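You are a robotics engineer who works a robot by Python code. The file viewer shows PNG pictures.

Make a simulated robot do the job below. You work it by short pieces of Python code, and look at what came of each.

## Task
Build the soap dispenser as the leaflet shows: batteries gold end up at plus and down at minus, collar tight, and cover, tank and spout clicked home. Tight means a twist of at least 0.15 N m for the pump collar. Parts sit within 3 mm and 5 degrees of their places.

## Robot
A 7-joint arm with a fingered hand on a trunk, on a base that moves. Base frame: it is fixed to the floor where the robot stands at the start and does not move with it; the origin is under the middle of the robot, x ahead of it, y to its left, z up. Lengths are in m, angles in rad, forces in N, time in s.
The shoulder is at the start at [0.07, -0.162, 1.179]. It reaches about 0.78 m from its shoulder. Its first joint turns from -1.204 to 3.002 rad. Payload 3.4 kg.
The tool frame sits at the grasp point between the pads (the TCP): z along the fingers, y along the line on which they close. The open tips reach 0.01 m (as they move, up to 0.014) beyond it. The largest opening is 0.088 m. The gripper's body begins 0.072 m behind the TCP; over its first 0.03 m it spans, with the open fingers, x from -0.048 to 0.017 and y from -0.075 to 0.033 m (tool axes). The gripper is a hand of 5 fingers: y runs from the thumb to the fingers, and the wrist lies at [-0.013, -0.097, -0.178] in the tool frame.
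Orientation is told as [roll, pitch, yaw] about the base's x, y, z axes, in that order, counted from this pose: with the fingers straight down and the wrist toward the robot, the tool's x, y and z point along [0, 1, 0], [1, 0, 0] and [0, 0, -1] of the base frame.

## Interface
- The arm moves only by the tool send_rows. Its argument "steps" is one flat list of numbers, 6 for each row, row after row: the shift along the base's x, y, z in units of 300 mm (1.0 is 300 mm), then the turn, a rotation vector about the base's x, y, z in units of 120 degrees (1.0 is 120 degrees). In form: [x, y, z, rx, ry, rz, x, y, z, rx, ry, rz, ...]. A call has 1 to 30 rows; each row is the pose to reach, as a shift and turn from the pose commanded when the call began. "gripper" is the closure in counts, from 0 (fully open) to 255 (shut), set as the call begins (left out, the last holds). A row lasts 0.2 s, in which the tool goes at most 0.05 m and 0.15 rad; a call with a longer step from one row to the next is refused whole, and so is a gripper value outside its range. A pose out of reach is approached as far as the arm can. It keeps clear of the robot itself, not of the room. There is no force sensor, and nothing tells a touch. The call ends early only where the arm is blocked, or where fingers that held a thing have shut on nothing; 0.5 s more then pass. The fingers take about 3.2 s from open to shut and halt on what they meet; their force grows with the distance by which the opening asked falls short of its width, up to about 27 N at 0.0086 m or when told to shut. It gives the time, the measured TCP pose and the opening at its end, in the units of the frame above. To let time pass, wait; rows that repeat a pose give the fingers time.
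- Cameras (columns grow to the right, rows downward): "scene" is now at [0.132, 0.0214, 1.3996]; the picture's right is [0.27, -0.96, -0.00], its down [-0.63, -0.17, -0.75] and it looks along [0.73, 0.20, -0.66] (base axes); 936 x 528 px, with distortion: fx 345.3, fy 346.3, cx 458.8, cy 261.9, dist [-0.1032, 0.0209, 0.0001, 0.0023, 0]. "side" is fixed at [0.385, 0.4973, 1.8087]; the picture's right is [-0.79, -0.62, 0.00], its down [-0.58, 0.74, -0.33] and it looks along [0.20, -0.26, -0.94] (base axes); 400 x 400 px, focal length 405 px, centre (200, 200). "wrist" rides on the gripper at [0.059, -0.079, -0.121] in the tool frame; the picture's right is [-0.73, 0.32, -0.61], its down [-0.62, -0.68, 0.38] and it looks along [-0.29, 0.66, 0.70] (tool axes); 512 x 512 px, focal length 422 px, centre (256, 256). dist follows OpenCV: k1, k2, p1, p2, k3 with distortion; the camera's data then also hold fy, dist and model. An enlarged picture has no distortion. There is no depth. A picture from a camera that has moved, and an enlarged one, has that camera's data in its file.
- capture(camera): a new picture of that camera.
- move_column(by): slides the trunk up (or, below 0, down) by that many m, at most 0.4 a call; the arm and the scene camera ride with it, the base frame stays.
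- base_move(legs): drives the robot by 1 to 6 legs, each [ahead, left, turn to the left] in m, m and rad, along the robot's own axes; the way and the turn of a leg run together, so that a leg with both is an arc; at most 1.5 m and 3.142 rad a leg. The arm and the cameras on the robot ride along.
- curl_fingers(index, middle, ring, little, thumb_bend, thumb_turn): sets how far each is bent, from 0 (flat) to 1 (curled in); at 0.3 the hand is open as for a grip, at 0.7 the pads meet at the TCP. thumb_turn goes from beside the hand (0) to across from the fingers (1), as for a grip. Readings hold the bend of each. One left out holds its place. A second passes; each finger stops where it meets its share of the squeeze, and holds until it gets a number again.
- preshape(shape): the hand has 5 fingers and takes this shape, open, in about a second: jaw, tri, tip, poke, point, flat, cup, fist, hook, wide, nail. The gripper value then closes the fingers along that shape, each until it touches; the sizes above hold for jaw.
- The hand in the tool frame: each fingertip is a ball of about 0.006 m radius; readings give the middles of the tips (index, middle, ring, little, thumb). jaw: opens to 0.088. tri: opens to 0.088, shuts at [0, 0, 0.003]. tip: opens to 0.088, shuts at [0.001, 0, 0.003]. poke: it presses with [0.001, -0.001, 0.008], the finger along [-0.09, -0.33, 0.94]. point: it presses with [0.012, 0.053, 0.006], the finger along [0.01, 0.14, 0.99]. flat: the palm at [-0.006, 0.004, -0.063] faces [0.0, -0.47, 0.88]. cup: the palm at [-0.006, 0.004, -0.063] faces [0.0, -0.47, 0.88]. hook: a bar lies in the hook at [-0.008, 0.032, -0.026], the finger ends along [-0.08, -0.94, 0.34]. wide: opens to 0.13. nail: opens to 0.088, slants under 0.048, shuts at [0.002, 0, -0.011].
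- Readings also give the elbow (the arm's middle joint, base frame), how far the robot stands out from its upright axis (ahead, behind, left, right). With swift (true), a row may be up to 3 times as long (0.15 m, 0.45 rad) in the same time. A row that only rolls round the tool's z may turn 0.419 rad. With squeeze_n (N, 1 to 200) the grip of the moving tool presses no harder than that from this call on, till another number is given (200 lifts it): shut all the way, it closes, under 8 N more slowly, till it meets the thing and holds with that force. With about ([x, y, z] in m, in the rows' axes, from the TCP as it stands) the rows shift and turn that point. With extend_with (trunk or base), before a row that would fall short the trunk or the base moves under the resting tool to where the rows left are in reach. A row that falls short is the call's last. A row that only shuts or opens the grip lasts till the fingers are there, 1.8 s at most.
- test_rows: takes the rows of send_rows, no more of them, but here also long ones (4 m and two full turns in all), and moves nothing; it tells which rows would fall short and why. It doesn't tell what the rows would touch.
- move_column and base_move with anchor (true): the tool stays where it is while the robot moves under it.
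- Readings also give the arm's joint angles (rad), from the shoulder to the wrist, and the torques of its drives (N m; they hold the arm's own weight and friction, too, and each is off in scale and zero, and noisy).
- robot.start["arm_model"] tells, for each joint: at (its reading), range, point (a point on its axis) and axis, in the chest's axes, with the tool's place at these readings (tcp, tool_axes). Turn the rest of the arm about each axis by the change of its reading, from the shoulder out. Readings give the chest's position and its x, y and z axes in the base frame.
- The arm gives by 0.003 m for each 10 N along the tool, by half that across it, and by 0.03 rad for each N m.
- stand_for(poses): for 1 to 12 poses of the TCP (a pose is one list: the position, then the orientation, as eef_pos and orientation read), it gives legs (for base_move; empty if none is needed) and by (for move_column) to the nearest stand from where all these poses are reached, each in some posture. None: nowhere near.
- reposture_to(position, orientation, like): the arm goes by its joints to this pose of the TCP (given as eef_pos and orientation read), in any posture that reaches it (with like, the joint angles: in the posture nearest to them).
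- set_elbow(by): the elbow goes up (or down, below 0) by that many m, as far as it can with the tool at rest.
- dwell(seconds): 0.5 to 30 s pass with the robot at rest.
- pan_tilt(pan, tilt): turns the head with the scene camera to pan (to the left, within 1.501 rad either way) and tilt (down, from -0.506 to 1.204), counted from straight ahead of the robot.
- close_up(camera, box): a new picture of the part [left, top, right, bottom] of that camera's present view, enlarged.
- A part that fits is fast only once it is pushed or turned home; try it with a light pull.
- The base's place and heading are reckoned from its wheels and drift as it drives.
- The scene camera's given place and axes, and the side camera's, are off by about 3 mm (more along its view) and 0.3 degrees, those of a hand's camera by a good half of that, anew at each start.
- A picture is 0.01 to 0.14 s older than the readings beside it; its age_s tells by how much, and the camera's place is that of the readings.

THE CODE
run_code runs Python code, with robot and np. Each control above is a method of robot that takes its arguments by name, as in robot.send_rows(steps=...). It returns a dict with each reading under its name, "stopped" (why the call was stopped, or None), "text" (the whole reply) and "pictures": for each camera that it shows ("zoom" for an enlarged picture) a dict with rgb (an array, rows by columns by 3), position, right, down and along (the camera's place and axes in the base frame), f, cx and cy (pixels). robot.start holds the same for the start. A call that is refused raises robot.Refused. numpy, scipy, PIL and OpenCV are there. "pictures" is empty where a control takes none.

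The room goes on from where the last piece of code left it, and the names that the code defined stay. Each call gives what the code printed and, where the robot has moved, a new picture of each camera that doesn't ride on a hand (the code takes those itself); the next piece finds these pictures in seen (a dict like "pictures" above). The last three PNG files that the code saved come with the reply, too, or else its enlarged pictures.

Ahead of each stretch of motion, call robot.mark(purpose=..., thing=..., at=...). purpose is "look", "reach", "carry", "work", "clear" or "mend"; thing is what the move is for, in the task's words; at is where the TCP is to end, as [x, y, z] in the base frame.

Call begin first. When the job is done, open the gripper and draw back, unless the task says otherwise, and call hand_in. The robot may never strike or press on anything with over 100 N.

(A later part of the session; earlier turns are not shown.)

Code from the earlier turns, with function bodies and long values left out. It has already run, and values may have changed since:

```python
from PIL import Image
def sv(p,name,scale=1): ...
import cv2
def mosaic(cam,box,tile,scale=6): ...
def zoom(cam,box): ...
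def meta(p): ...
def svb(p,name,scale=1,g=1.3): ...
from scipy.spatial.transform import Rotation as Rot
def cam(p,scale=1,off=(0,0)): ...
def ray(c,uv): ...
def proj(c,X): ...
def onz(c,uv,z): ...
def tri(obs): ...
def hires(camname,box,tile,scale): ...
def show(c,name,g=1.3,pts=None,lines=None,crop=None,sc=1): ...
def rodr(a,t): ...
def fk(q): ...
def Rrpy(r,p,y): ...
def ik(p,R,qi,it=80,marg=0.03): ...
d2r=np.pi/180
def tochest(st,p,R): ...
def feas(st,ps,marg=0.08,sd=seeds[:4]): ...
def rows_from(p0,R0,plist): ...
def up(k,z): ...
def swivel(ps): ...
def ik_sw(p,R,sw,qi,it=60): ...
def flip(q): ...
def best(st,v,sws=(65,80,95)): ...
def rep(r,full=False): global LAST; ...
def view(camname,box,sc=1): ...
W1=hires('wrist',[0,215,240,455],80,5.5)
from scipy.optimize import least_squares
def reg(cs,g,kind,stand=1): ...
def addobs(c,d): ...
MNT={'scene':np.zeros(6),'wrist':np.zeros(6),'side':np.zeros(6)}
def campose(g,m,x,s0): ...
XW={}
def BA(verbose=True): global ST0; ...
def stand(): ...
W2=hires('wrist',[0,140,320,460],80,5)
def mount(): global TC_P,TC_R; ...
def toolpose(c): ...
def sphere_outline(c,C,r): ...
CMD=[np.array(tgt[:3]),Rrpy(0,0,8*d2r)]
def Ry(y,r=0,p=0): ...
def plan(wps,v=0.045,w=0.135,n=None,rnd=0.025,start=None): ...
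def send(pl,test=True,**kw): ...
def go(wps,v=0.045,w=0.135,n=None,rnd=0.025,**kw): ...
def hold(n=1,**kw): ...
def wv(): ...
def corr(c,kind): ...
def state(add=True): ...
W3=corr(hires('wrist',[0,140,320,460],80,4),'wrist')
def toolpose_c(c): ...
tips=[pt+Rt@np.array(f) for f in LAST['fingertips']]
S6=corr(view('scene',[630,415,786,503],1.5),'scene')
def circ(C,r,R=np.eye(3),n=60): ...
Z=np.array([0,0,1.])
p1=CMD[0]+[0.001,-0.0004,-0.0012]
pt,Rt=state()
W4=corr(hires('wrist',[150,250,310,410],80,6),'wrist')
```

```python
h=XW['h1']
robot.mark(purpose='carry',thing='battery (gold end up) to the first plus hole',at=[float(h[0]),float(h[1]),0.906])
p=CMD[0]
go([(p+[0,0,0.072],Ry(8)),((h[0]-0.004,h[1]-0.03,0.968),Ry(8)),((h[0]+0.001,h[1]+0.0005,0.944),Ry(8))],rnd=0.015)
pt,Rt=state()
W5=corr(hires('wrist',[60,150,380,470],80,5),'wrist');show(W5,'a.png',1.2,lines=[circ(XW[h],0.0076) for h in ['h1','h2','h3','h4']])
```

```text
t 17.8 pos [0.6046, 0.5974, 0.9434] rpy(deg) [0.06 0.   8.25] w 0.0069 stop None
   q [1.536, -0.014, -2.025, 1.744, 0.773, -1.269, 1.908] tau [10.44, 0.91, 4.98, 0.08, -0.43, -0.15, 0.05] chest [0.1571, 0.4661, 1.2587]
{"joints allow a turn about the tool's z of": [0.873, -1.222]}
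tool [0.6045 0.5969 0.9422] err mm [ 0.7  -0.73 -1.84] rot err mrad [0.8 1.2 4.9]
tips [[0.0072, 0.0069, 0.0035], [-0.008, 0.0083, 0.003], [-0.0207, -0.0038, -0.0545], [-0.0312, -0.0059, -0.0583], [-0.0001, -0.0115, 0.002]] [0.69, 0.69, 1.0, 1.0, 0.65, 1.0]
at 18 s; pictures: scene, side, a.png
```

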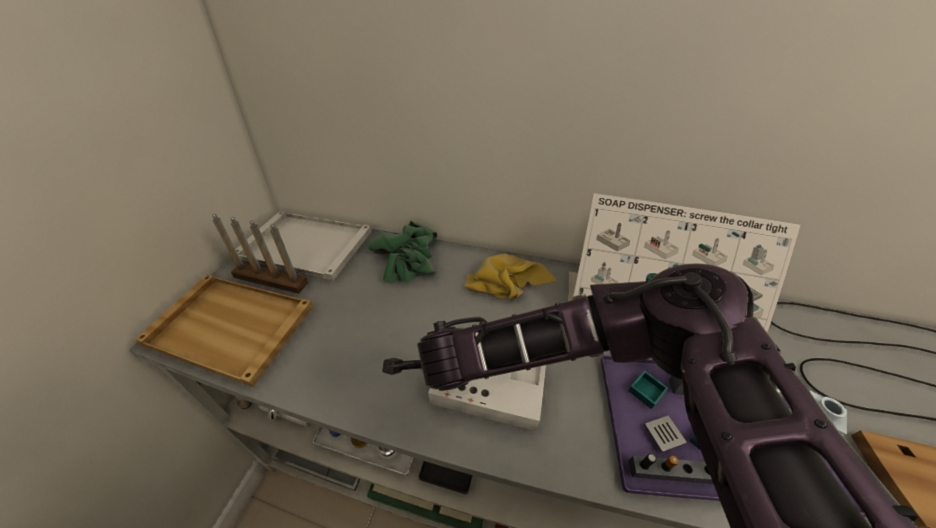

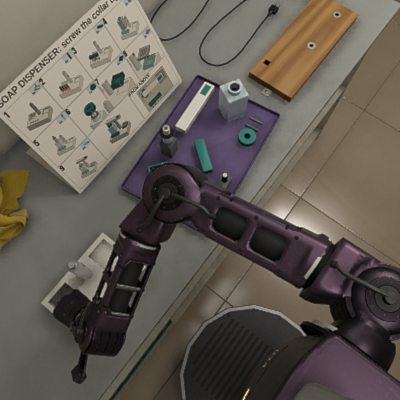

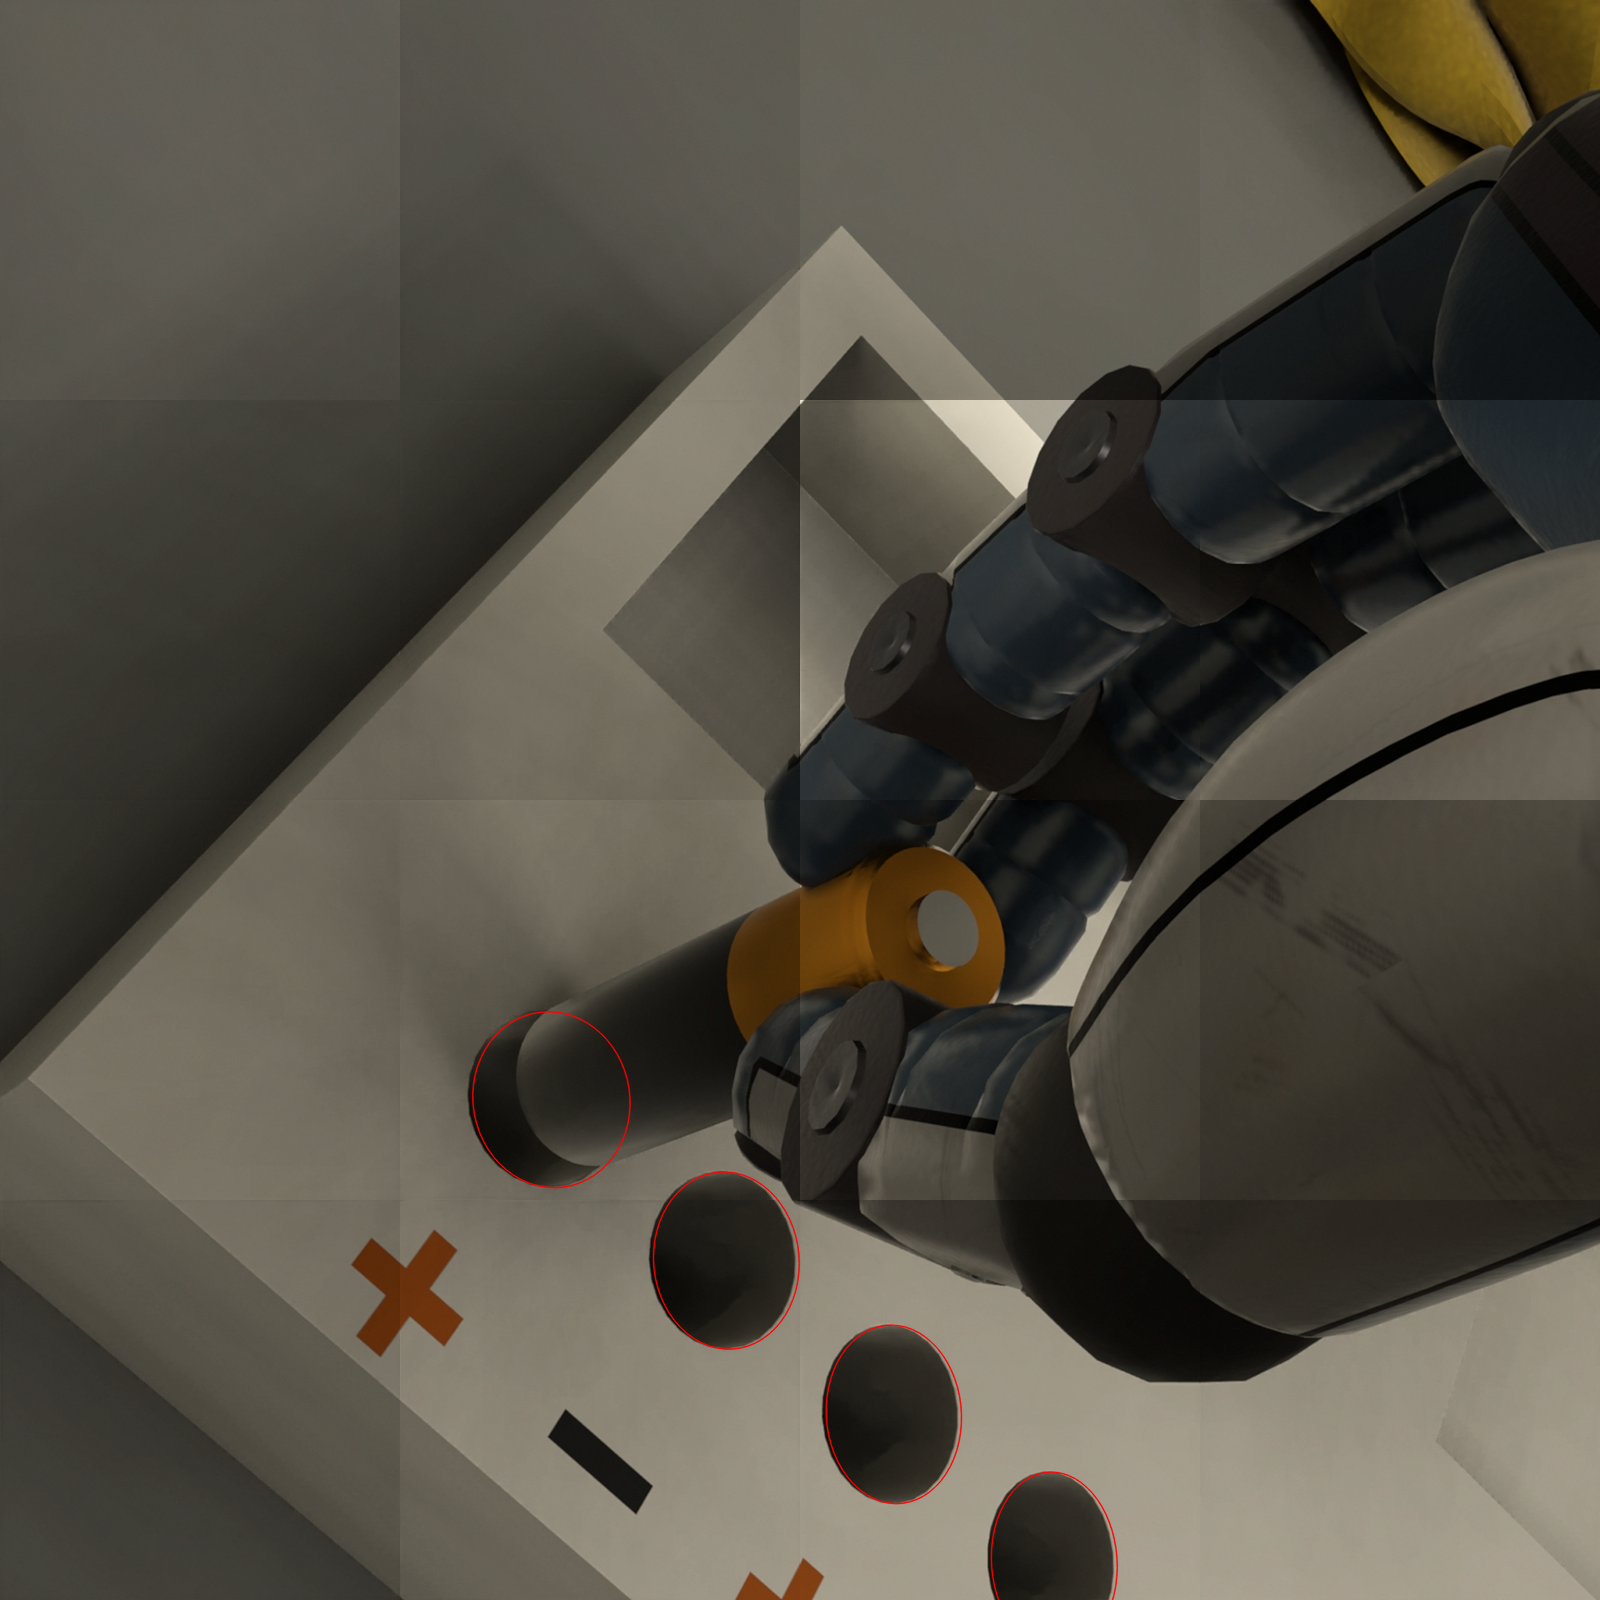

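```python
from scipy.ndimage import map_coordinates,gaussian_filter
reg([W5],'w5','wrist')
addobs(W5,{'base_FL':(28,1077),'base_BL':(842,225),'tk_BL':(861,335),'tk_FL':(602,630),'h1':(547,1099),'h2':(722.5,1259.5),'h3':(890,1413.5),'h4':(1050.5,1561)})
BA()
def prep(c):
    if 'lg' not in c: c['lg']=[gaussian_filter(np.sqrt(c['img'][:,:,k].astype(float)+4),1.0) for k in range(3)]
    return c['lg']
def find_edges(c,uv,nn,rad,thr=0.10):
    lg=prep(c);s=np.arange(-rad,rad+.01,0.5)
    q=uv[:,None,:]+s[None,:,None]*nn[:,None,:]-0.5
    g=np.sqrt(sum(np.gradient(map_coordinates(l,[q[...,1],q[...,0]],order=1,mode='nearest'),0.5,axis=1)**2 for l in lg)/3)
    gw=g*np.exp(-0.5*(s/(rad*0.9))**2);i=np.clip(gw.argmax(1),2,len(s)-3);ar=np.arange(len(i))
    wts=np.stack([g[ar,i+k] for k in(-2,-1,0,1,2)],1)**2;d=s[i]+0.5*(wts@np.arange(-2,3))/wts.sum(1).clip(1e-9)
    H,W=c['img'].shape[:2]
    ok=(g[ar,i]>thr)&(uv[:,0]>3)&(uv[:,0]<W-3)&(uv[:,1]>3)&(uv[:,1]<H-3)&(i>2)&(i<len(s)-3)
    if 'mask' in c: ok&=~c['mask'][np.clip(uv[:,1].astype(int),0,H-1),np.clip(uv[:,0].astype(int),0,W-1)]
    return uv+d[:,None]*nn,ok
def edgefit(views,model,x0,prior,rads=(14,8,4,3),sig=0.7,out=None,g=1.3,thr=0.10,sc=2):
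    """model(x,c)->(points,tangents) in world; prior(x)->residuals"""
    x=np.array(x0,float)
    for rad in rads:
        meas=[]
        for c in views:
            P,Tn=model(x,c);uv=proj(c,P);t=proj(c,P+1e-4*Tn)-uv;t/=np.linalg.norm(t,axis=1)[:,None];nn=np.c_[-t[:,1],t[:,0]]
            m,ok=find_edges(c,uv,nn,rad,thr);meas.append((m,nn,ok))
        def ed(x): return np.concatenate([((proj(c,model(x,c)[0])-m)*nn).sum(1)[ok] for c,(m,nn,ok) in zip(views,meas)])
        k=max(1.0,rad/4)
        def f(x):
            e=ed(x)/k;e=np.sign(e)*np.sqrt(np.log1p(e*e))*k/sig
            return np.r_[e*0.5,prior(x)]
        s=least_squares(f,x,x_scale=1e-3,diff_step=None);x=s.x
    e=ed(x);sd=np.sqrt(np.diag(np.linalg.pinv(s.jac.T@s.jac)))
    print('edges',len(e),'med px',round(float(np.median(np.abs(e))),2),'inl',round(float((np.abs(e)<1).mean()),2),'x*1e3',np.round(x*1e3,2),'sd',np.round(sd*1e3,2))
    if out:
        ims=[]
        for c,(m,nn,ok) in zip(views,meas):
            im=cv2.resize(np.clip(c['img']*g,0,255).astype(np.uint8),None,fx=sc,fy=sc,interpolation=cv2.INTER_CUBIC)
            for q,o in zip(proj(c,model(x,c)[0])*sc-0.5,ok):
                if np.all(np.abs(q)<1e4): cv2.circle(im,(int(q[0]*16),int(q[1]*16)),20,(0,255,0) if o else (255,0,0),-1,cv2.LINE_AA,4)
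            ims.append(im)
        Hm=max(i.shape[0] for i in ims);Image.fromarray(np.hstack([np.pad(i,((0,Hm-i.shape[0]),(0,0),(0,0))) for i in ims])).save(out)
    return x
def seg(a,b,n=20,m=0.04):
    a=np.array(a,float);b=np.array(b,float);t=np.linspace(m,1-m,n)[:,None];return a+t*(b-a),np.tile((b-a)/np.linalg.norm(b-a),(n,1))
def cylframe(c,C,ax):
    d=c['P']-C;u=d-ax*(d@ax);D=np.linalg.norm(u);u/=D;return u,np.cross(ax,u),D
def arc(c,C,ax,r,a0=-180,a1=180,n=30):
    u,v,D=cylframe(c,C,ax);a=np.linspace(a0,a1,n)*d2r   # 0 = toward the camera
    return C+r*(np.outer(np.cos(a),u)+np.outer(np.sin(a),v)),-np.outer(np.sin(a),u)+np.outer(np.cos(a),v)
def sil(c,A,B,r,n=20):
    ax=(B-A)/np.linalg.norm(B-A);u,v,D=cylframe(c,A,ax);cs=r/D;sn=np.sqrt(1-cs*cs)
    return cat([seg(A+r*(cs*u+s*sn*v),B+r*(cs*u+s*sn*v),n) for s in(1,-1)])
def cat(L): return np.vstack([a for a,_ in L]),np.vstack([b for _,b in L])
def axis_of(x): a=np.array([x[0],x[1],1.]);return a/np.linalg.norm(a)
def wview(box,like=None):
    c=corr(view('wrist',box),'wrist')
    if like is not None: c['P'],c['R']=like['P'],like['R']
    return c
# dimensions from a battery standing in the rack
def m_rack(x,c):
    T=XW['b2']+x[:3];ax=Z
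    return cat([arc(c,T,ax,x[3]),arc(c,T-x[4]*ax,ax,x[5],-80,80),sil(c,T-0.003*ax,T-0.03*ax,x[5]),arc(c,T-x[6]*ax,ax,x[5]-0.0001,100,260)])
xr=edgefit([W3,W2],m_rack,[0,0,0,0.00275,0.0175,0.007,0.002],lambda x:x[:3]/0.0002,rads=(6,3))
pt,Rt=toolpose_c(W5);print(pt,XW['h1'])
V=wview([145,285,275,415],W5)
RB=0.007
def m_bat(x,c,plus=True):
    T=x[:3];ax=axis_of(x[3:5]);L=x[5]
    if plus: E=[arc(c,T,ax,xr[3]),arc(c,T-xr[4]*ax,ax,xr[5],-80,50),arc(c,T-xr[6]*ax,ax,xr[5]-0.0001,130,260),arc(c,T-(L-0.0008)*ax,ax,xr[5]-0.0001,-80,80),sil(c,T-0.02*ax,T-0.048*ax,xr[5])]
    else: E=[arc(c,T,ax,0.00505),arc(c,T-(L-xr[4])*ax,ax,xr[5],-80,80),arc(c,T-0.0008*ax,ax,xr[5]-0.0001,130,260),arc(c,T-(L-xr[6])*ax,ax,xr[5]-0.0001,-80,80),sil(c,T-0.02*ax,T-0.047*ax,xr[5])]
    return cat(E)
def fitbat(V,pt,Rt,plus=True,t0=(-0.0004,-0.001,-0.0042),tilt=(0,0),rads=(16,10,5,3)):
    x0=np.r_[pt+Rt@np.array(t0),tilt,0.0505]
    def pr(x):
        g=Rt.T@(x[:3]-0.007*axis_of(x[3:5])-pt);return np.r_[(g[:2]-t0[:2])/0.001,x[3:5]/0.1,(x[5]-0.0505)/0.0004]
    x=edgefit([V],lambda x,c:m_bat(x,c,plus),x0,pr,rads=rads,out='a.png')
    ax=axis_of(x[3:5]);print('top in tool',Rt.T@(x[:3]-pt),'tilt deg',x[3:5]/d2r,'bottom',x[:3]-x[5]*ax)
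    return x[:3],ax,x[:3]-x[5]*ax
Tb,ax,Bb=fitbat(V,pt,Rt);print('bottom-hole',Bb-XW['h1'],'top-hole',Tb-XW['h1'])
```

```text
rms mm 0.31462883207502823 worst [('rackFRb', 'side', 1.58), ('tank4b', 'side', 1.18), ('stand_FR', 'side', 0.98), ('rackFR', 's0', 0.97), ('tank3b', 'side', 0.89)]
scene [-3.03  2.32  1.22  5.56 -1.28 -0.52] +- [1.51 1.54 2.09 1.24 1.27 1.09]
wrist [ 1.29 -0.82  1.28 -1.93 -1.87  1.45] +- [1.44 1.43 2.05 1.38 1.54 1.44]
side [ 2.97 -0.77  0.63  2.3  -2.04  1.16] +- [1.88 1.73 2.23 1.47 1.57 1.6 ]
st0 [-0.0089 -0.0104 -0.0041]
   side [ 0. -0.  0.  0. -0.  0.]
   s0 [-0.03  0.11  0.15 -0.11  0.05  0.03]
   w0 [ 0.51 -0.27 -0.59  0.4  -0.98  0.24]
   s1 [-0.17 -0.11 -0.23  0.27  0.11  0.13]
   w1 [-0.24  0.27  0.03 -0.67 -0.78 -0.28]
   w2 [-0.08  0.32  0.58 -0.06  1.37  0.35]
   s2 [ 0.15  0.04  0.08 -0.08 -0.17 -0.17]
   w3 [-0.2  -0.49 -0.24 -0.08 -0.68  0.44]
   w5 [ 0.16  0.09  0.29 -0.44  0.25 -0.09]
pt sd [1.9774 1.7626 2.0491]
edges 255 med px 0.29 inl 0.87 x*1e3 [-0.1  -0.01  0.25  2.78 17.45  7.07  2.37] sd [0.06 0.01 0.11 0.02 0.08 0.02 0.08]
[0.6047 0.5966 0.942 ] [0.6024 0.5972 0.8914]
edges 140 med px 0.44 inl 0.89 x*1e3 [604.46 596.18 948.21  30.56 -13.96  50.81] sd [0.22 0.12 0.3  4.01 2.39 0.25]
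top in tool [-0.0004 -0.0003 -0.0062] tilt deg [ 1.7507 -0.7999] bottom [0.6029 0.5969 0.8974]
bottom-hole [ 0.0005 -0.0004  0.006 ] top-hole [ 0.002  -0.0011  0.0568]
at 18 s; pictures: a.png
```

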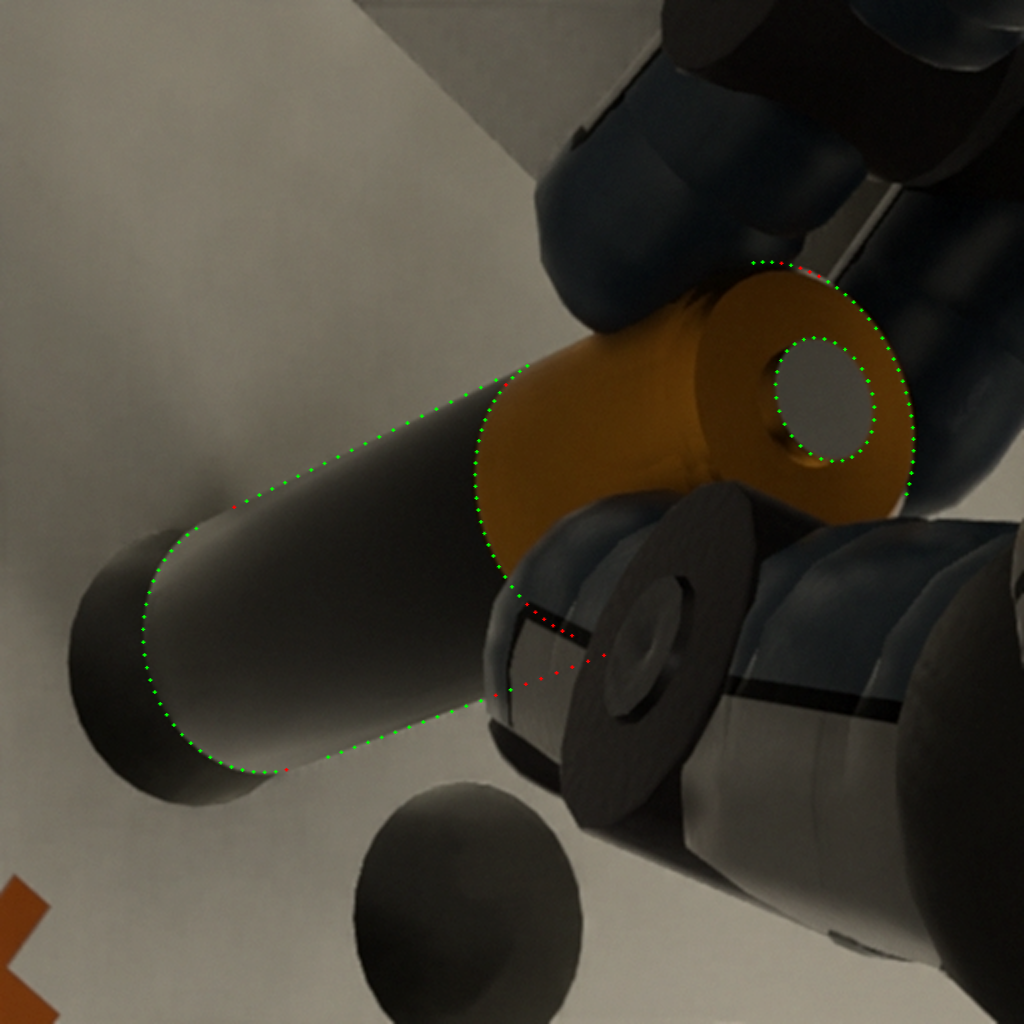

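```python
def rot_to(a,b):
    v=np.cross(a,b);s=np.linalg.norm(v);return np.eye(3) if s<1e-9 else Rot.from_rotvec(v/s*np.arctan2(s,a@b)).as_matrix()
def moved(Rd,src,dst,pt):
    """commanded pose that turns the held thing by Rd and takes its point src to dst (pt: measured TCP)"""
    return CMD[0]+(dst+Rd@(pt-src)-pt),Rd@CMD[1]
def basemodel(c,holes=('h1','h2','h3','h4'),extra=True):
    E=[arc(c,XW[h],Z,0.0076,n=40) for h in holes]
    cs=['base_FL','base_FR','base_BR','base_BL']
    for L in (cs,['tk_FL','tk_FR','tk_BR','tk_BL'],['dp_FL','dp_FR','dp_BR','dp_BL']):
        E+=[seg(XW[L[i]],XW[L[(i+1)%4]],40 if L is cs else 16) for i in range(4)]
    return cat(E)
def handmask(c,thr=None):
    """region of the wrist picture that the hand covers (rough polygon, original pixels)"""
    poly=np.array([(512,190),(420,155),(360,165),(270,215),(215,270),(200,315),(150,345),(155,390),(195,395),(230,420),(250,435),(330,450),(420,420),(512,512)],float)
    s=c['f']/421.7;q=(poly-256)*s+[c['cx'],c['cy']];m=np.zeros(c['img'].shape[:2],np.uint8);cv2.fillPoly(m,[q.astype(np.int32)],1);return m>0
def relocate(views,model,rads=(10,5,3),out=None,sp=0.0007,sr=0.0015,thr=0.1):
    """refine a wrist camera pose on fixed edges"""
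    P0=views[0]['P'].copy();R0=views[0]['R'].copy()
    def m(x,c):
        P,Tn=model(c);Rr=Rot.from_rotvec(x[3:]).as_matrix();return (P-P0-x[:3])@Rr+P0,Tn@Rr
    x=edgefit(views,m,np.zeros(6),lambda x:np.r_[x[:3]/sp,x[3:]/sr],rads=rads,out=out,sc=1,thr=thr)
    Rr=Rot.from_rotvec(x[3:]).as_matrix()
    for c in views: c['P']=P0+x[:3];c['R']=R0@Rr.T
    return views[0]
Rd=rot_to(ax,Z)
tp=moved(Rd,Bb+[0.0002,-0.00015,-0.0003],XW['h1']+[0,0,0.0022],pt);print(tp[0]-CMD[0])
go([tp],n=3)
state()
def look_base(boxes=([50,260,300,510],[120,170,300,350]),holes=('h2','h3','h4')):
    Vs=[wview(b) for b in boxes]
    for v in Vs: v['mask']=handmask(v)
    return relocate(Vs,lambda c:basemodel(c,holes),out='b.png')
C=look_base();pt,Rt=toolpose_c(C);print('tool',pt,'err',(pt-CMD[0])*1e3)
V=wview([145,285,275,415],C)
Tb,ax,Bb=fitbat(V,pt,Rt,t0=(-0.0006,0,-0.0058));print('bottom-hole',Bb-XW['h1'],'top-hole',Tb-XW['h1'])
```

```text
[-0.002   0.0011 -0.0035]
t 18.6 pos [0.6022, 0.5988, 0.9394] rpy(deg) [-1.03 -1.49  8.19] w 0.007 stop None
   q [1.518, -0.028, -2.021, 1.754, 0.737, -1.319, 1.92] tau [10.25, -0.11, 4.83, 0.0, -0.49, -0.22, 0.07] chest [0.1588, 0.4656, 1.2576]
{"joints allow a turn about the tool's z of": [0.873, -1.222]}
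tool [0.6012 0.5977 0.9397] err mm [-0.61 -1.12 -0.89] rot err mrad [-0.6  1.4  3.3]
tips [[0.0072, 0.0069, 0.0035], [-0.008, 0.0083, 0.003], [-0.0207, -0.0038, -0.0545], [-0.0312, -0.0059, -0.0583], [-0.0001, -0.0115, 0.002]] [0.69, 0.69, 1.0, 1.0, 0.65, 1.0]
edges 179 med px 0.47 inl 0.9 x*1e3 [ 0.53  0.25 -0.51  0.64  0.58 -0.11] sd [0.21 0.23 0.23 1.19 1.13 0.75]
tool [0.6016 0.598  0.9391] err [-0.1516 -0.8107 -1.4788]
edges 140 med px 0.43 inl 0.89 x*1e3 [601.25 597.59 945.17   1.86  -0.58  50.78] sd [0.23 0.13 0.29 4.04 2.4  0.25]
top in tool [-0.0004 -0.0003 -0.0061] tilt deg [ 0.1065 -0.033 ] bottom [0.6012 0.5976 0.8944]
bottom-hole [-0.0013  0.0004  0.0029] top-hole [-0.0012  0.0003  0.0537]
at 19 s; pictures: scene, side, b.png, a.png
```

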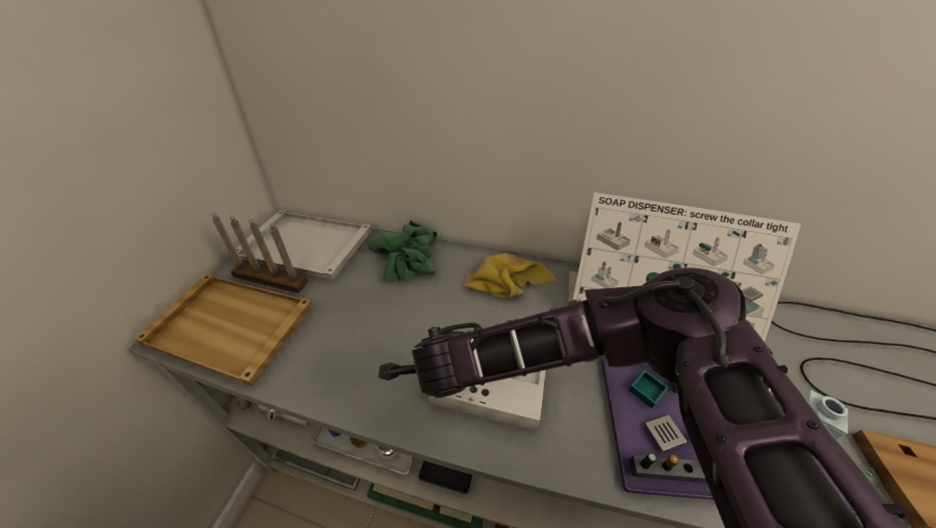

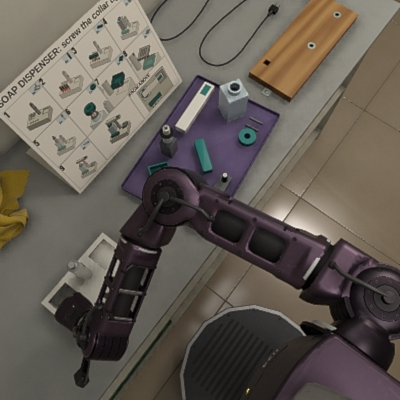

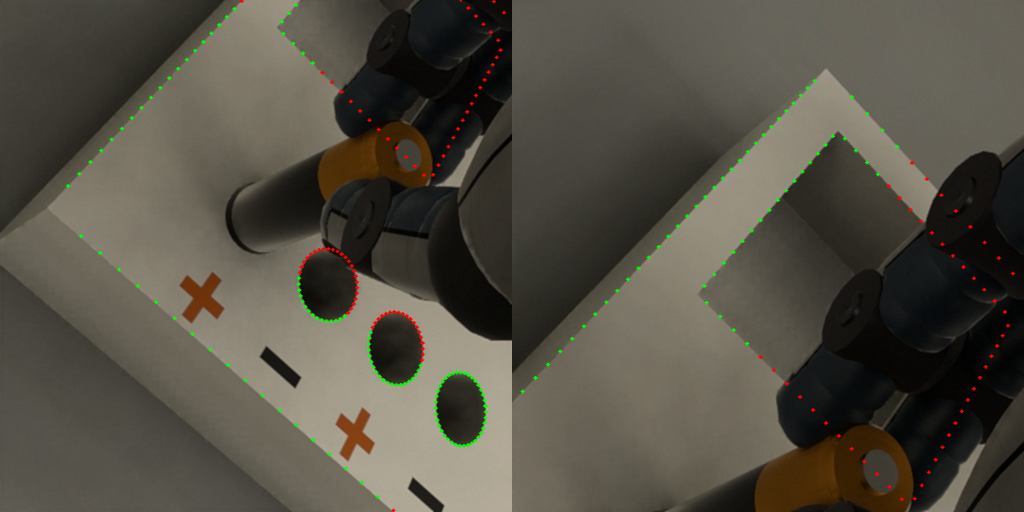

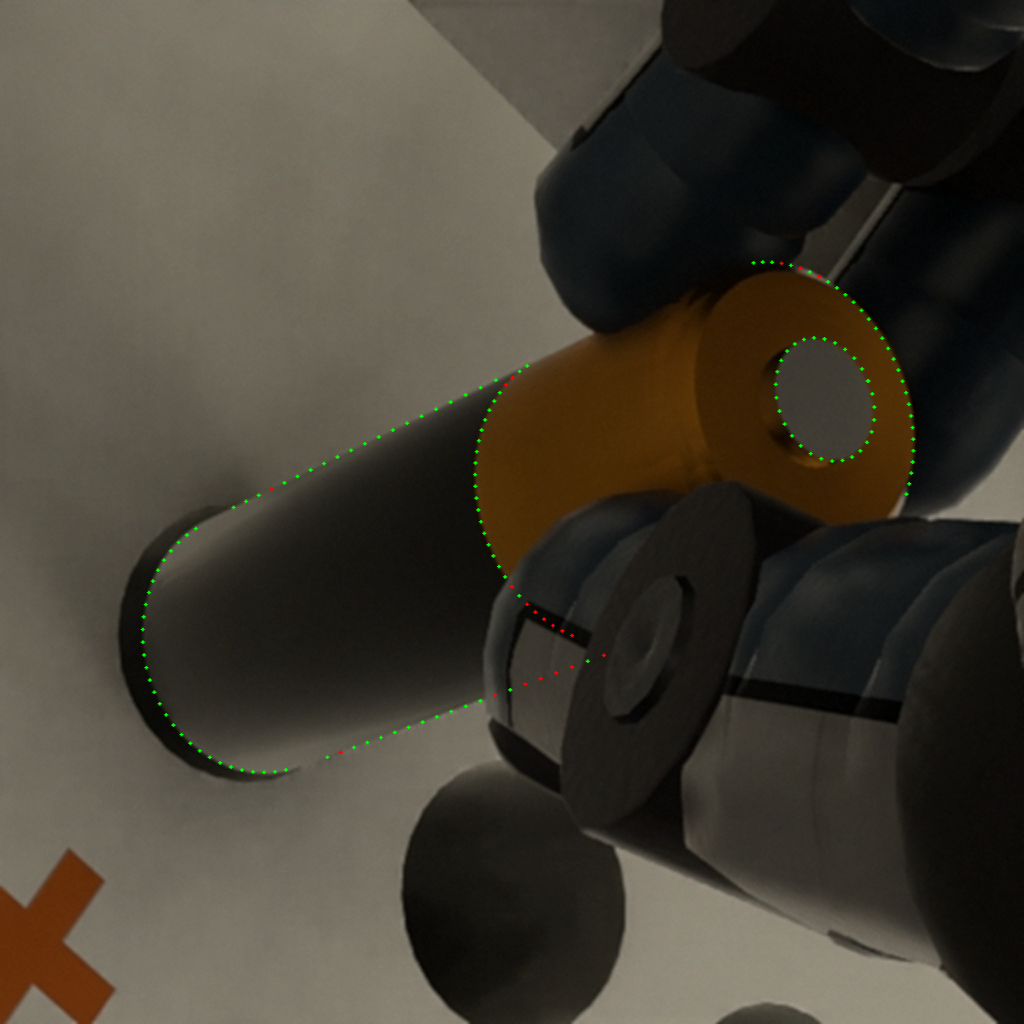

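```python
p=CMD[0]+[0.0009,-0.00025,0]
send([(p-[0,0,d],CMD[1]) for d in (0.0005,0.002,0.005,0.008,0.010)])
state()
C=look_base(holes=('h3','h4'));pt,Rt=toolpose_c(C);print('tool',pt,'err',(pt-CMD[0])*1e3)
V=wview([145,285,275,415],C)
Tb,ax,Bb=fitbat(V,pt,Rt,t0=(-0.0004,-0.0003,-0.0061));print('bottom-hole',Bb-XW['h1'],'top-hole',Tb-XW['h1'])
import os;os.remove('b.png')
```

```text
t 20.0 pos [0.6031, 0.5979, 0.9307] rpy(deg) [-1.09 -1.49  8.19] w 0.0074 stop None
   q [1.496, -0.028, -2.032, 1.733, 0.716, -1.307, 1.918] tau [11.16, 0.76, 5.19, 0.07, -0.39, -0.12, -0.01] chest [0.1588, 0.4657, 1.2577]
{"joints allow a turn about the tool's z of": [0.873, -1.222]}
tool [0.603  0.5984 0.9298] err mm [ 0.34 -0.13 -0.76] rot err mrad [-0.5  1.   3.5]
tips [[0.0072, 0.0069, 0.0035], [-0.008, 0.0083, 0.003], [-0.0215, -0.0033, -0.0549], [-0.0312, -0.0059, -0.0583], [-0.0005, -0.0114, 0.002]] [0.69, 0.68, 1.0, 1.0, 0.64, 1.0]
edges 143 med px 0.39 inl 0.92 x*1e3 [ 0.03 -0.92 -0.68  0.53  0.65 -0.87] sd [0.18 0.22 0.23 1.22 1.11 0.74]
tool [0.6029 0.5975 0.929 ] err [ 0.2561 -1.0638 -1.5269]
edges 105 med px 0.43 inl 0.89 x*1e3 [602.44 597.   935.75  12.87  -2.34  50.5 ] sd [0.23 0.13 0.28 5.04 2.95 0.4 ]
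top in tool [-0.0005 -0.0004 -0.0067] tilt deg [ 0.7374 -0.1342] bottom [0.6018 0.5971 0.8852]
bottom-hole [-0.0006 -0.0001 -0.0062] top-hole [ 0.     -0.0002  0.0443]
at 20 s; pictures: scene, side, a.png
```

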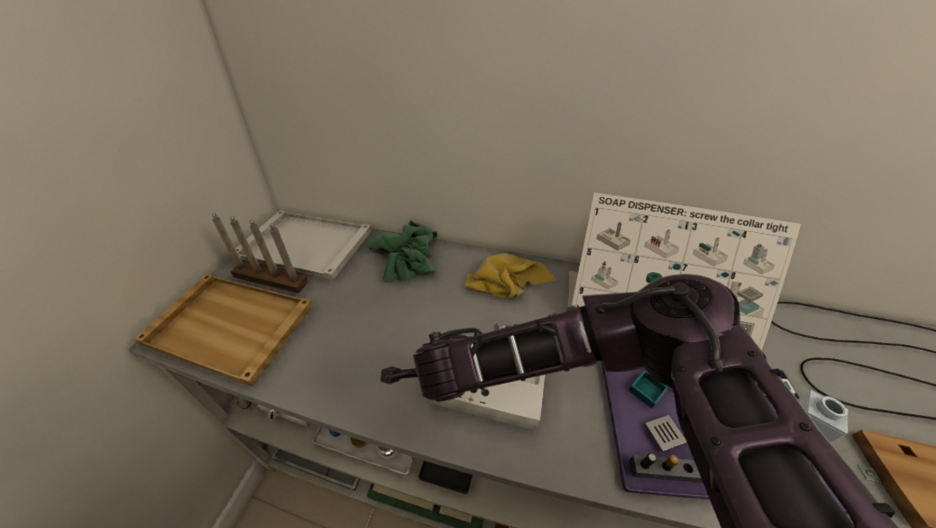

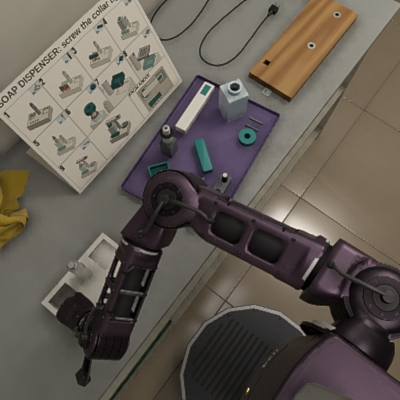

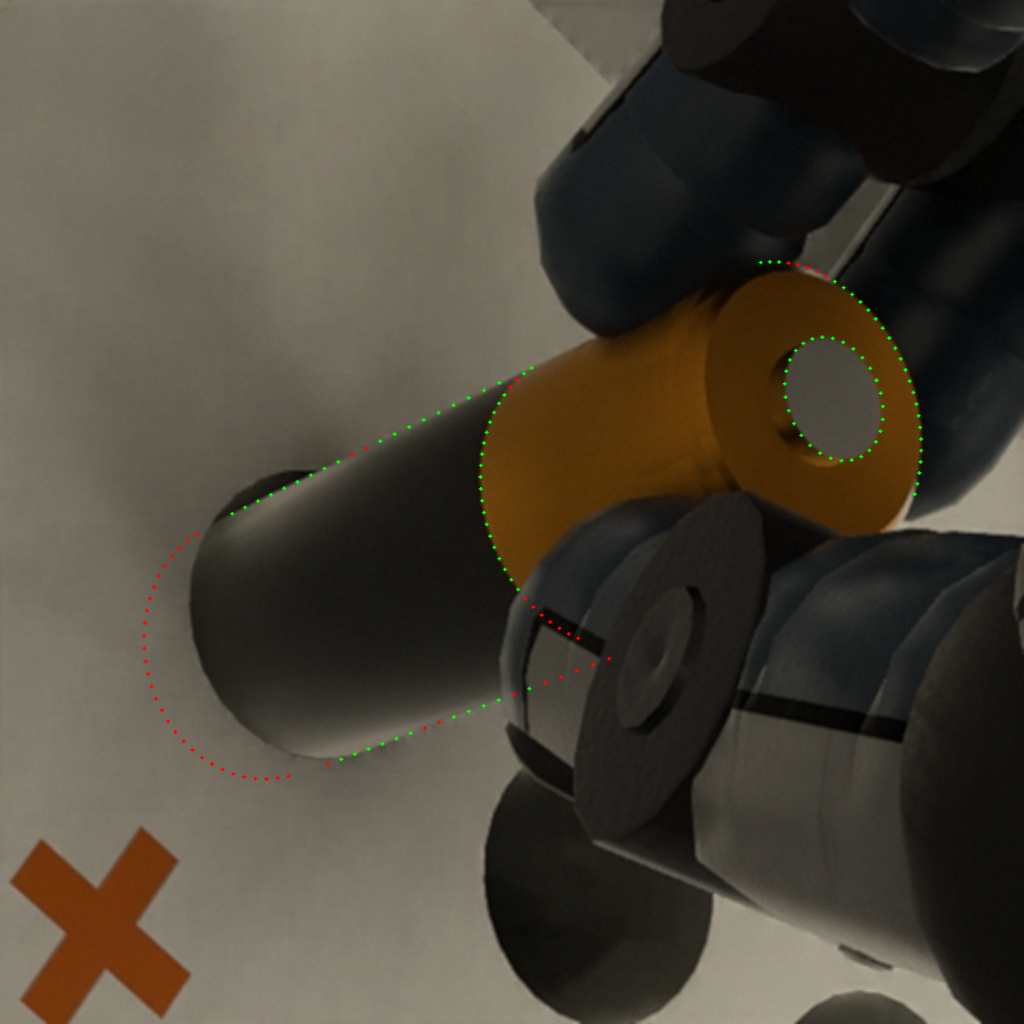

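```python
go([(CMD[0]-[0,0,0.0255],CMD[1])],n=5)
state()
robot.mark(purpose='clear',thing='battery in the first plus hole',at=[0.6,0.59,0.95])
hold(3,gripper=175)
V=wview([145,265,295,415]);show(V,'a.png',1.3,sc=1.5)
b=XW['b4']
robot.mark(purpose='reach',thing='battery (gold end down)',at=[float(b[0]),float(b[1]),0.904])
g=np.array([b[0]+0.0012,b[1]+0.0004,b[2]-0.003])
go([(CMD[0]+[-0.002,0,0.04],Ry(8)),((g[0],g[1],0.945),Ry(8)),(g,Ry(8))],rnd=0.015,gripper=165)
state()
def rackmodel(c,bs):
    E=[]
    for k in bs:
        E.append(arc(c,XW[k],Z,0.00505 if k in('b1','b4') else xr[3]));E.append(sil(c,XW[k]-0.004*Z,XW[k]-0.028*Z,xr[5],12))
    E+=[seg(XW['gr%d'%(i+1)],XW['gr%d'%((i+1)%4+1)],16) for i in range(4)]
    return cat(E)
Vs=[wview([20,130,300,410]),wview([110,240,280,410])]
C=relocate(Vs,lambda c:rackmodel(c,['b1','b2','b4']),out='b.png');pt,Rt=toolpose_c(C);print('tool',pt,'err',(pt-CMD[0])*1e3,'bat in tool',Rt.T@(b-pt))
```

```text
t 21.3 pos [0.6027, 0.5971, 0.9072] rpy(deg) [-1.09 -1.49  8.19] w 0.0081 stop None
   q [1.414, -0.03, -2.042, 1.681, 0.644, -1.299, 1.908] tau [10.0, -0.49, 4.87, 0.1, -0.44, -0.16, 0.06] chest [0.1567, 0.4659, 1.2606]
{"joints allow a turn about the tool's z of": [0.873, -1.222]}
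tool [0.602  0.5974 0.9057] err mm [-0.64 -1.12  0.64] rot err mrad [-0.9  1.1  4.1]
tips [[0.0072, 0.0069, 0.0035], [-0.0066, 0.0082, 0.0028], [-0.0215, -0.0033, -0.0549], [-0.0312, -0.0059, -0.0583], [-0.0005, -0.0114, 0.002]] [0.69, 0.69, 1.0, 1.0, 0.64, 1.0]
t 22.9 pos [0.6036, 0.5966, 0.9063] rpy(deg) [-1.09 -1.49  8.19] w 0.0303 stop None
   q [1.412, -0.028, -2.042, 1.682, 0.642, -1.299, 1.908] tau [10.41, -0.35, 4.76, 0.22, -0.4, -0.13, 0.05] chest [0.1566, 0.4659, 1.2606]
{"joints allow a turn about the tool's z of": [0.873, -1.222]}
t 26.7 pos [0.5645, 0.1437, 0.9046] rpy(deg) [ 0.17 -0.29  8.25] w 0.0328 stop None
   q [1.461, 1.431, -2.142, 2.018, 0.51, -0.515, 1.107] tau [4.4, 1.34, 4.81, 0.74, -0.21, 0.15, 0.08] chest [0.1561, 0.4623, 1.2591]
{"joints allow a turn about the tool's z of": [1.047, -0.175]}
tool [0.5653 0.1439 0.9049] err mm [-1.22  0.51  0.43] rot err mrad [ 2.4 -3.7  5.3]
tips [[0.0076, 0.023, 0.0029], [-0.0064, 0.0211, 0.0028], [-0.0212, -0.0048, -0.0473], [-0.0306, -0.0059, -0.053], [-0.0005, -0.0218, 0.0021]] [0.56, 0.56, 0.95, 0.97, 0.55, 1.0]
edges 139 med px 0.4 inl 0.94 x*1e3 [-0.88 -1.38 -1.57 -1.51  0.01 -1.37] sd [0.17 0.18 0.18 1.15 0.92 0.89]
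tool [0.5644 0.1422 0.9034] err [-2.1684 -1.1695 -1.0699] bat in tool [ 0.0006  0.0011 -0.0041]
at 27 s; pictures: scene, side, a.png, b.png
```

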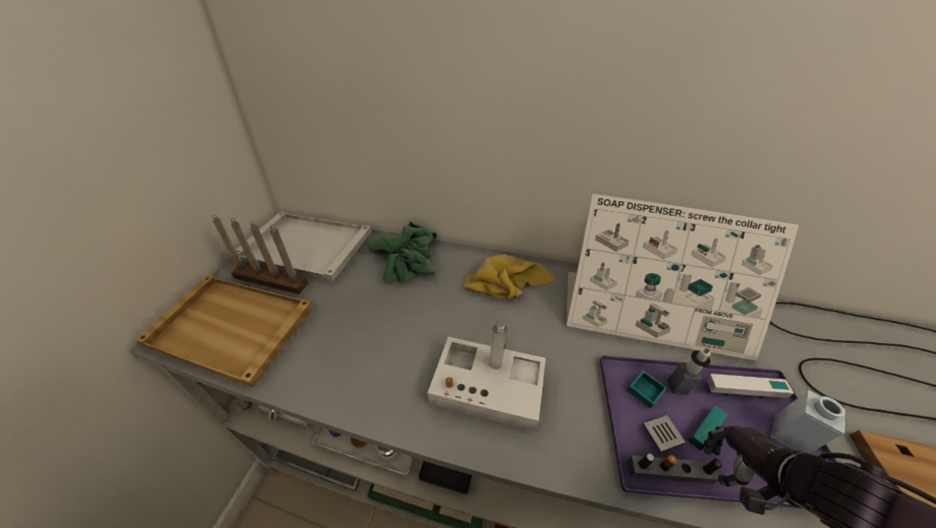

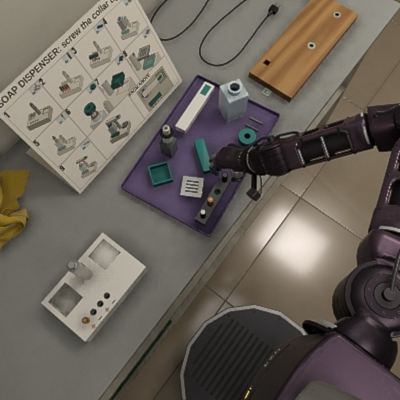

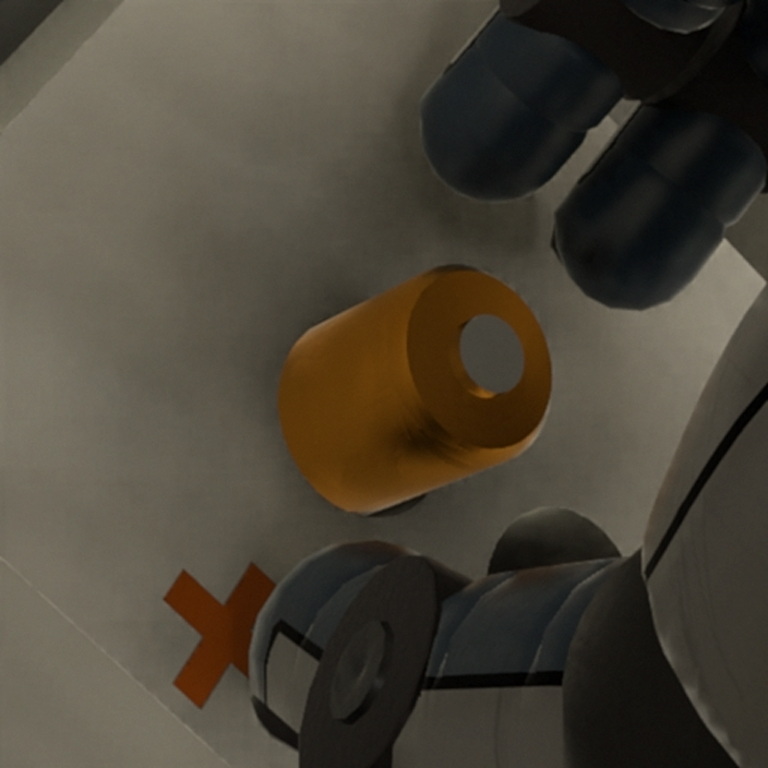

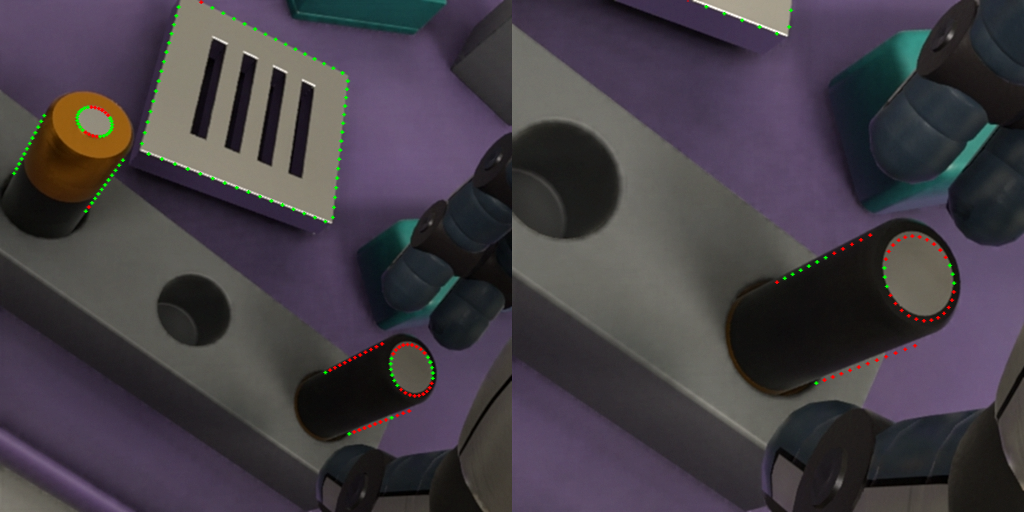

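```python
def carry_bat(hk,plus,adj):
    p1=CMD[0]+adj
    send([(p1,CMD[1])]*7,gripper=255,squeeze_n=10)
    if not 0.004<LAST['gripper_width']<0.016: raise RuntimeError('grip')
    h=XW[hk]
    robot.mark(purpose='carry',thing='battery (gold end %s) to its %s hole'%(('up','plus') if plus else ('down','minus')),at=[float(h[0]),float(h[1]),0.906])
    go([(CMD[0]+[0,0,0.072],Ry(8)),((h[0]-0.004,h[1]-0.03,0.972),Ry(8)),((h[0]+0.0012,h[1]+0.0008,0.9425),Ry(8))],rnd=0.015)
    state()
def meas_bat(hk,plus,holes,t0=(-0.0004,-0.0003,-0.0058),rads=(16,10,5,3),tilt=(0.02,-0.01)):
    global C,pt,Rt,Tb,ax,Bb,V
    C=look_base(boxes=([40,250,300,510],[60,110,300,350]),holes=holes);pt,Rt=toolpose_c(C);print('tool',pt,'err',(pt-CMD[0])*1e3)
    V=wview([145,285,275,415],C)
    Tb,ax,Bb=fitbat(V,pt,Rt,plus,t0=t0,rads=rads,tilt=tilt);print('bottom-hole',Bb-XW[hk],'top-hole',Tb-XW[hk])
carry_bat('h2',False,np.array([0.0008,0.0005,-0.001]))
meas_bat('h2',False,('h3','h4'))
```

```text
t 28.6 pos [0.5661, 0.1432, 0.9031] rpy(deg) [ 0.17 -0.29  8.25] w 0.0082 stop None
   q [1.456, 1.424, -2.14, 2.012, 0.504, -0.513, 1.114] tau [4.83, 1.46, 4.54, 0.73, -0.17, 0.26, 0.06] chest [0.1562, 0.4622, 1.2591]
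{"joints allow a turn about the tool's z of": [1.047, -0.175]}
t 32.6 pos [0.605, 0.5755, 0.9416] rpy(deg) [ 0.29 -0.11  8.14] w 0.0052 stop None
   q [1.574, 0.035, -2.073, 1.808, 0.757, -1.237, 1.951] tau [10.45, 1.03, 4.67, 0.04, -0.46, -0.2, 0.09] chest [0.1566, 0.4662, 1.259]
{"joints allow a turn about the tool's z of": [1.047, -1.222]}
tool [0.6044 0.575  0.9424] err mm [ 0.64 -1.06 -0.06] rot err mrad [2.6 0.5 2.4]
tips [[0.0073, 0.0102, 0.0043], [-0.0071, 0.0028, 0.0033], [-0.0206, -0.0042, -0.0552], [-0.0311, -0.0056, -0.0591], [0.0007, -0.0112, 0.002]] [0.66, 0.71, 1.0, 1.0, 0.65, 1.0]
edges 171 med px 0.17 inl 0.91 x*1e3 [ 1.77  0.2  -0.98  0.99 -0.74 -0.08] sd [0.19 0.26 0.21 1.27 1.1  0.81]
tool [0.6063 0.5753 0.9415] err [ 2.4947 -0.7508 -1.0244]
edges 90 med px 0.52 inl 0.7 x*1e3 [606.03 576.09 947.38  42.34 -37.62  50.28] sd [0.37 0.2  0.47 4.11 2.67 0.24]
top in tool [ 0.0008 -0.0001 -0.0059] tilt deg [ 2.426  -2.1554] bottom [0.6039 0.578  0.8972]
bottom-hole [0.0013 0.0027 0.0057] top-hole [0.0035 0.0008 0.0559]
at 33 s; pictures: scene, side, b.png, a.png
```

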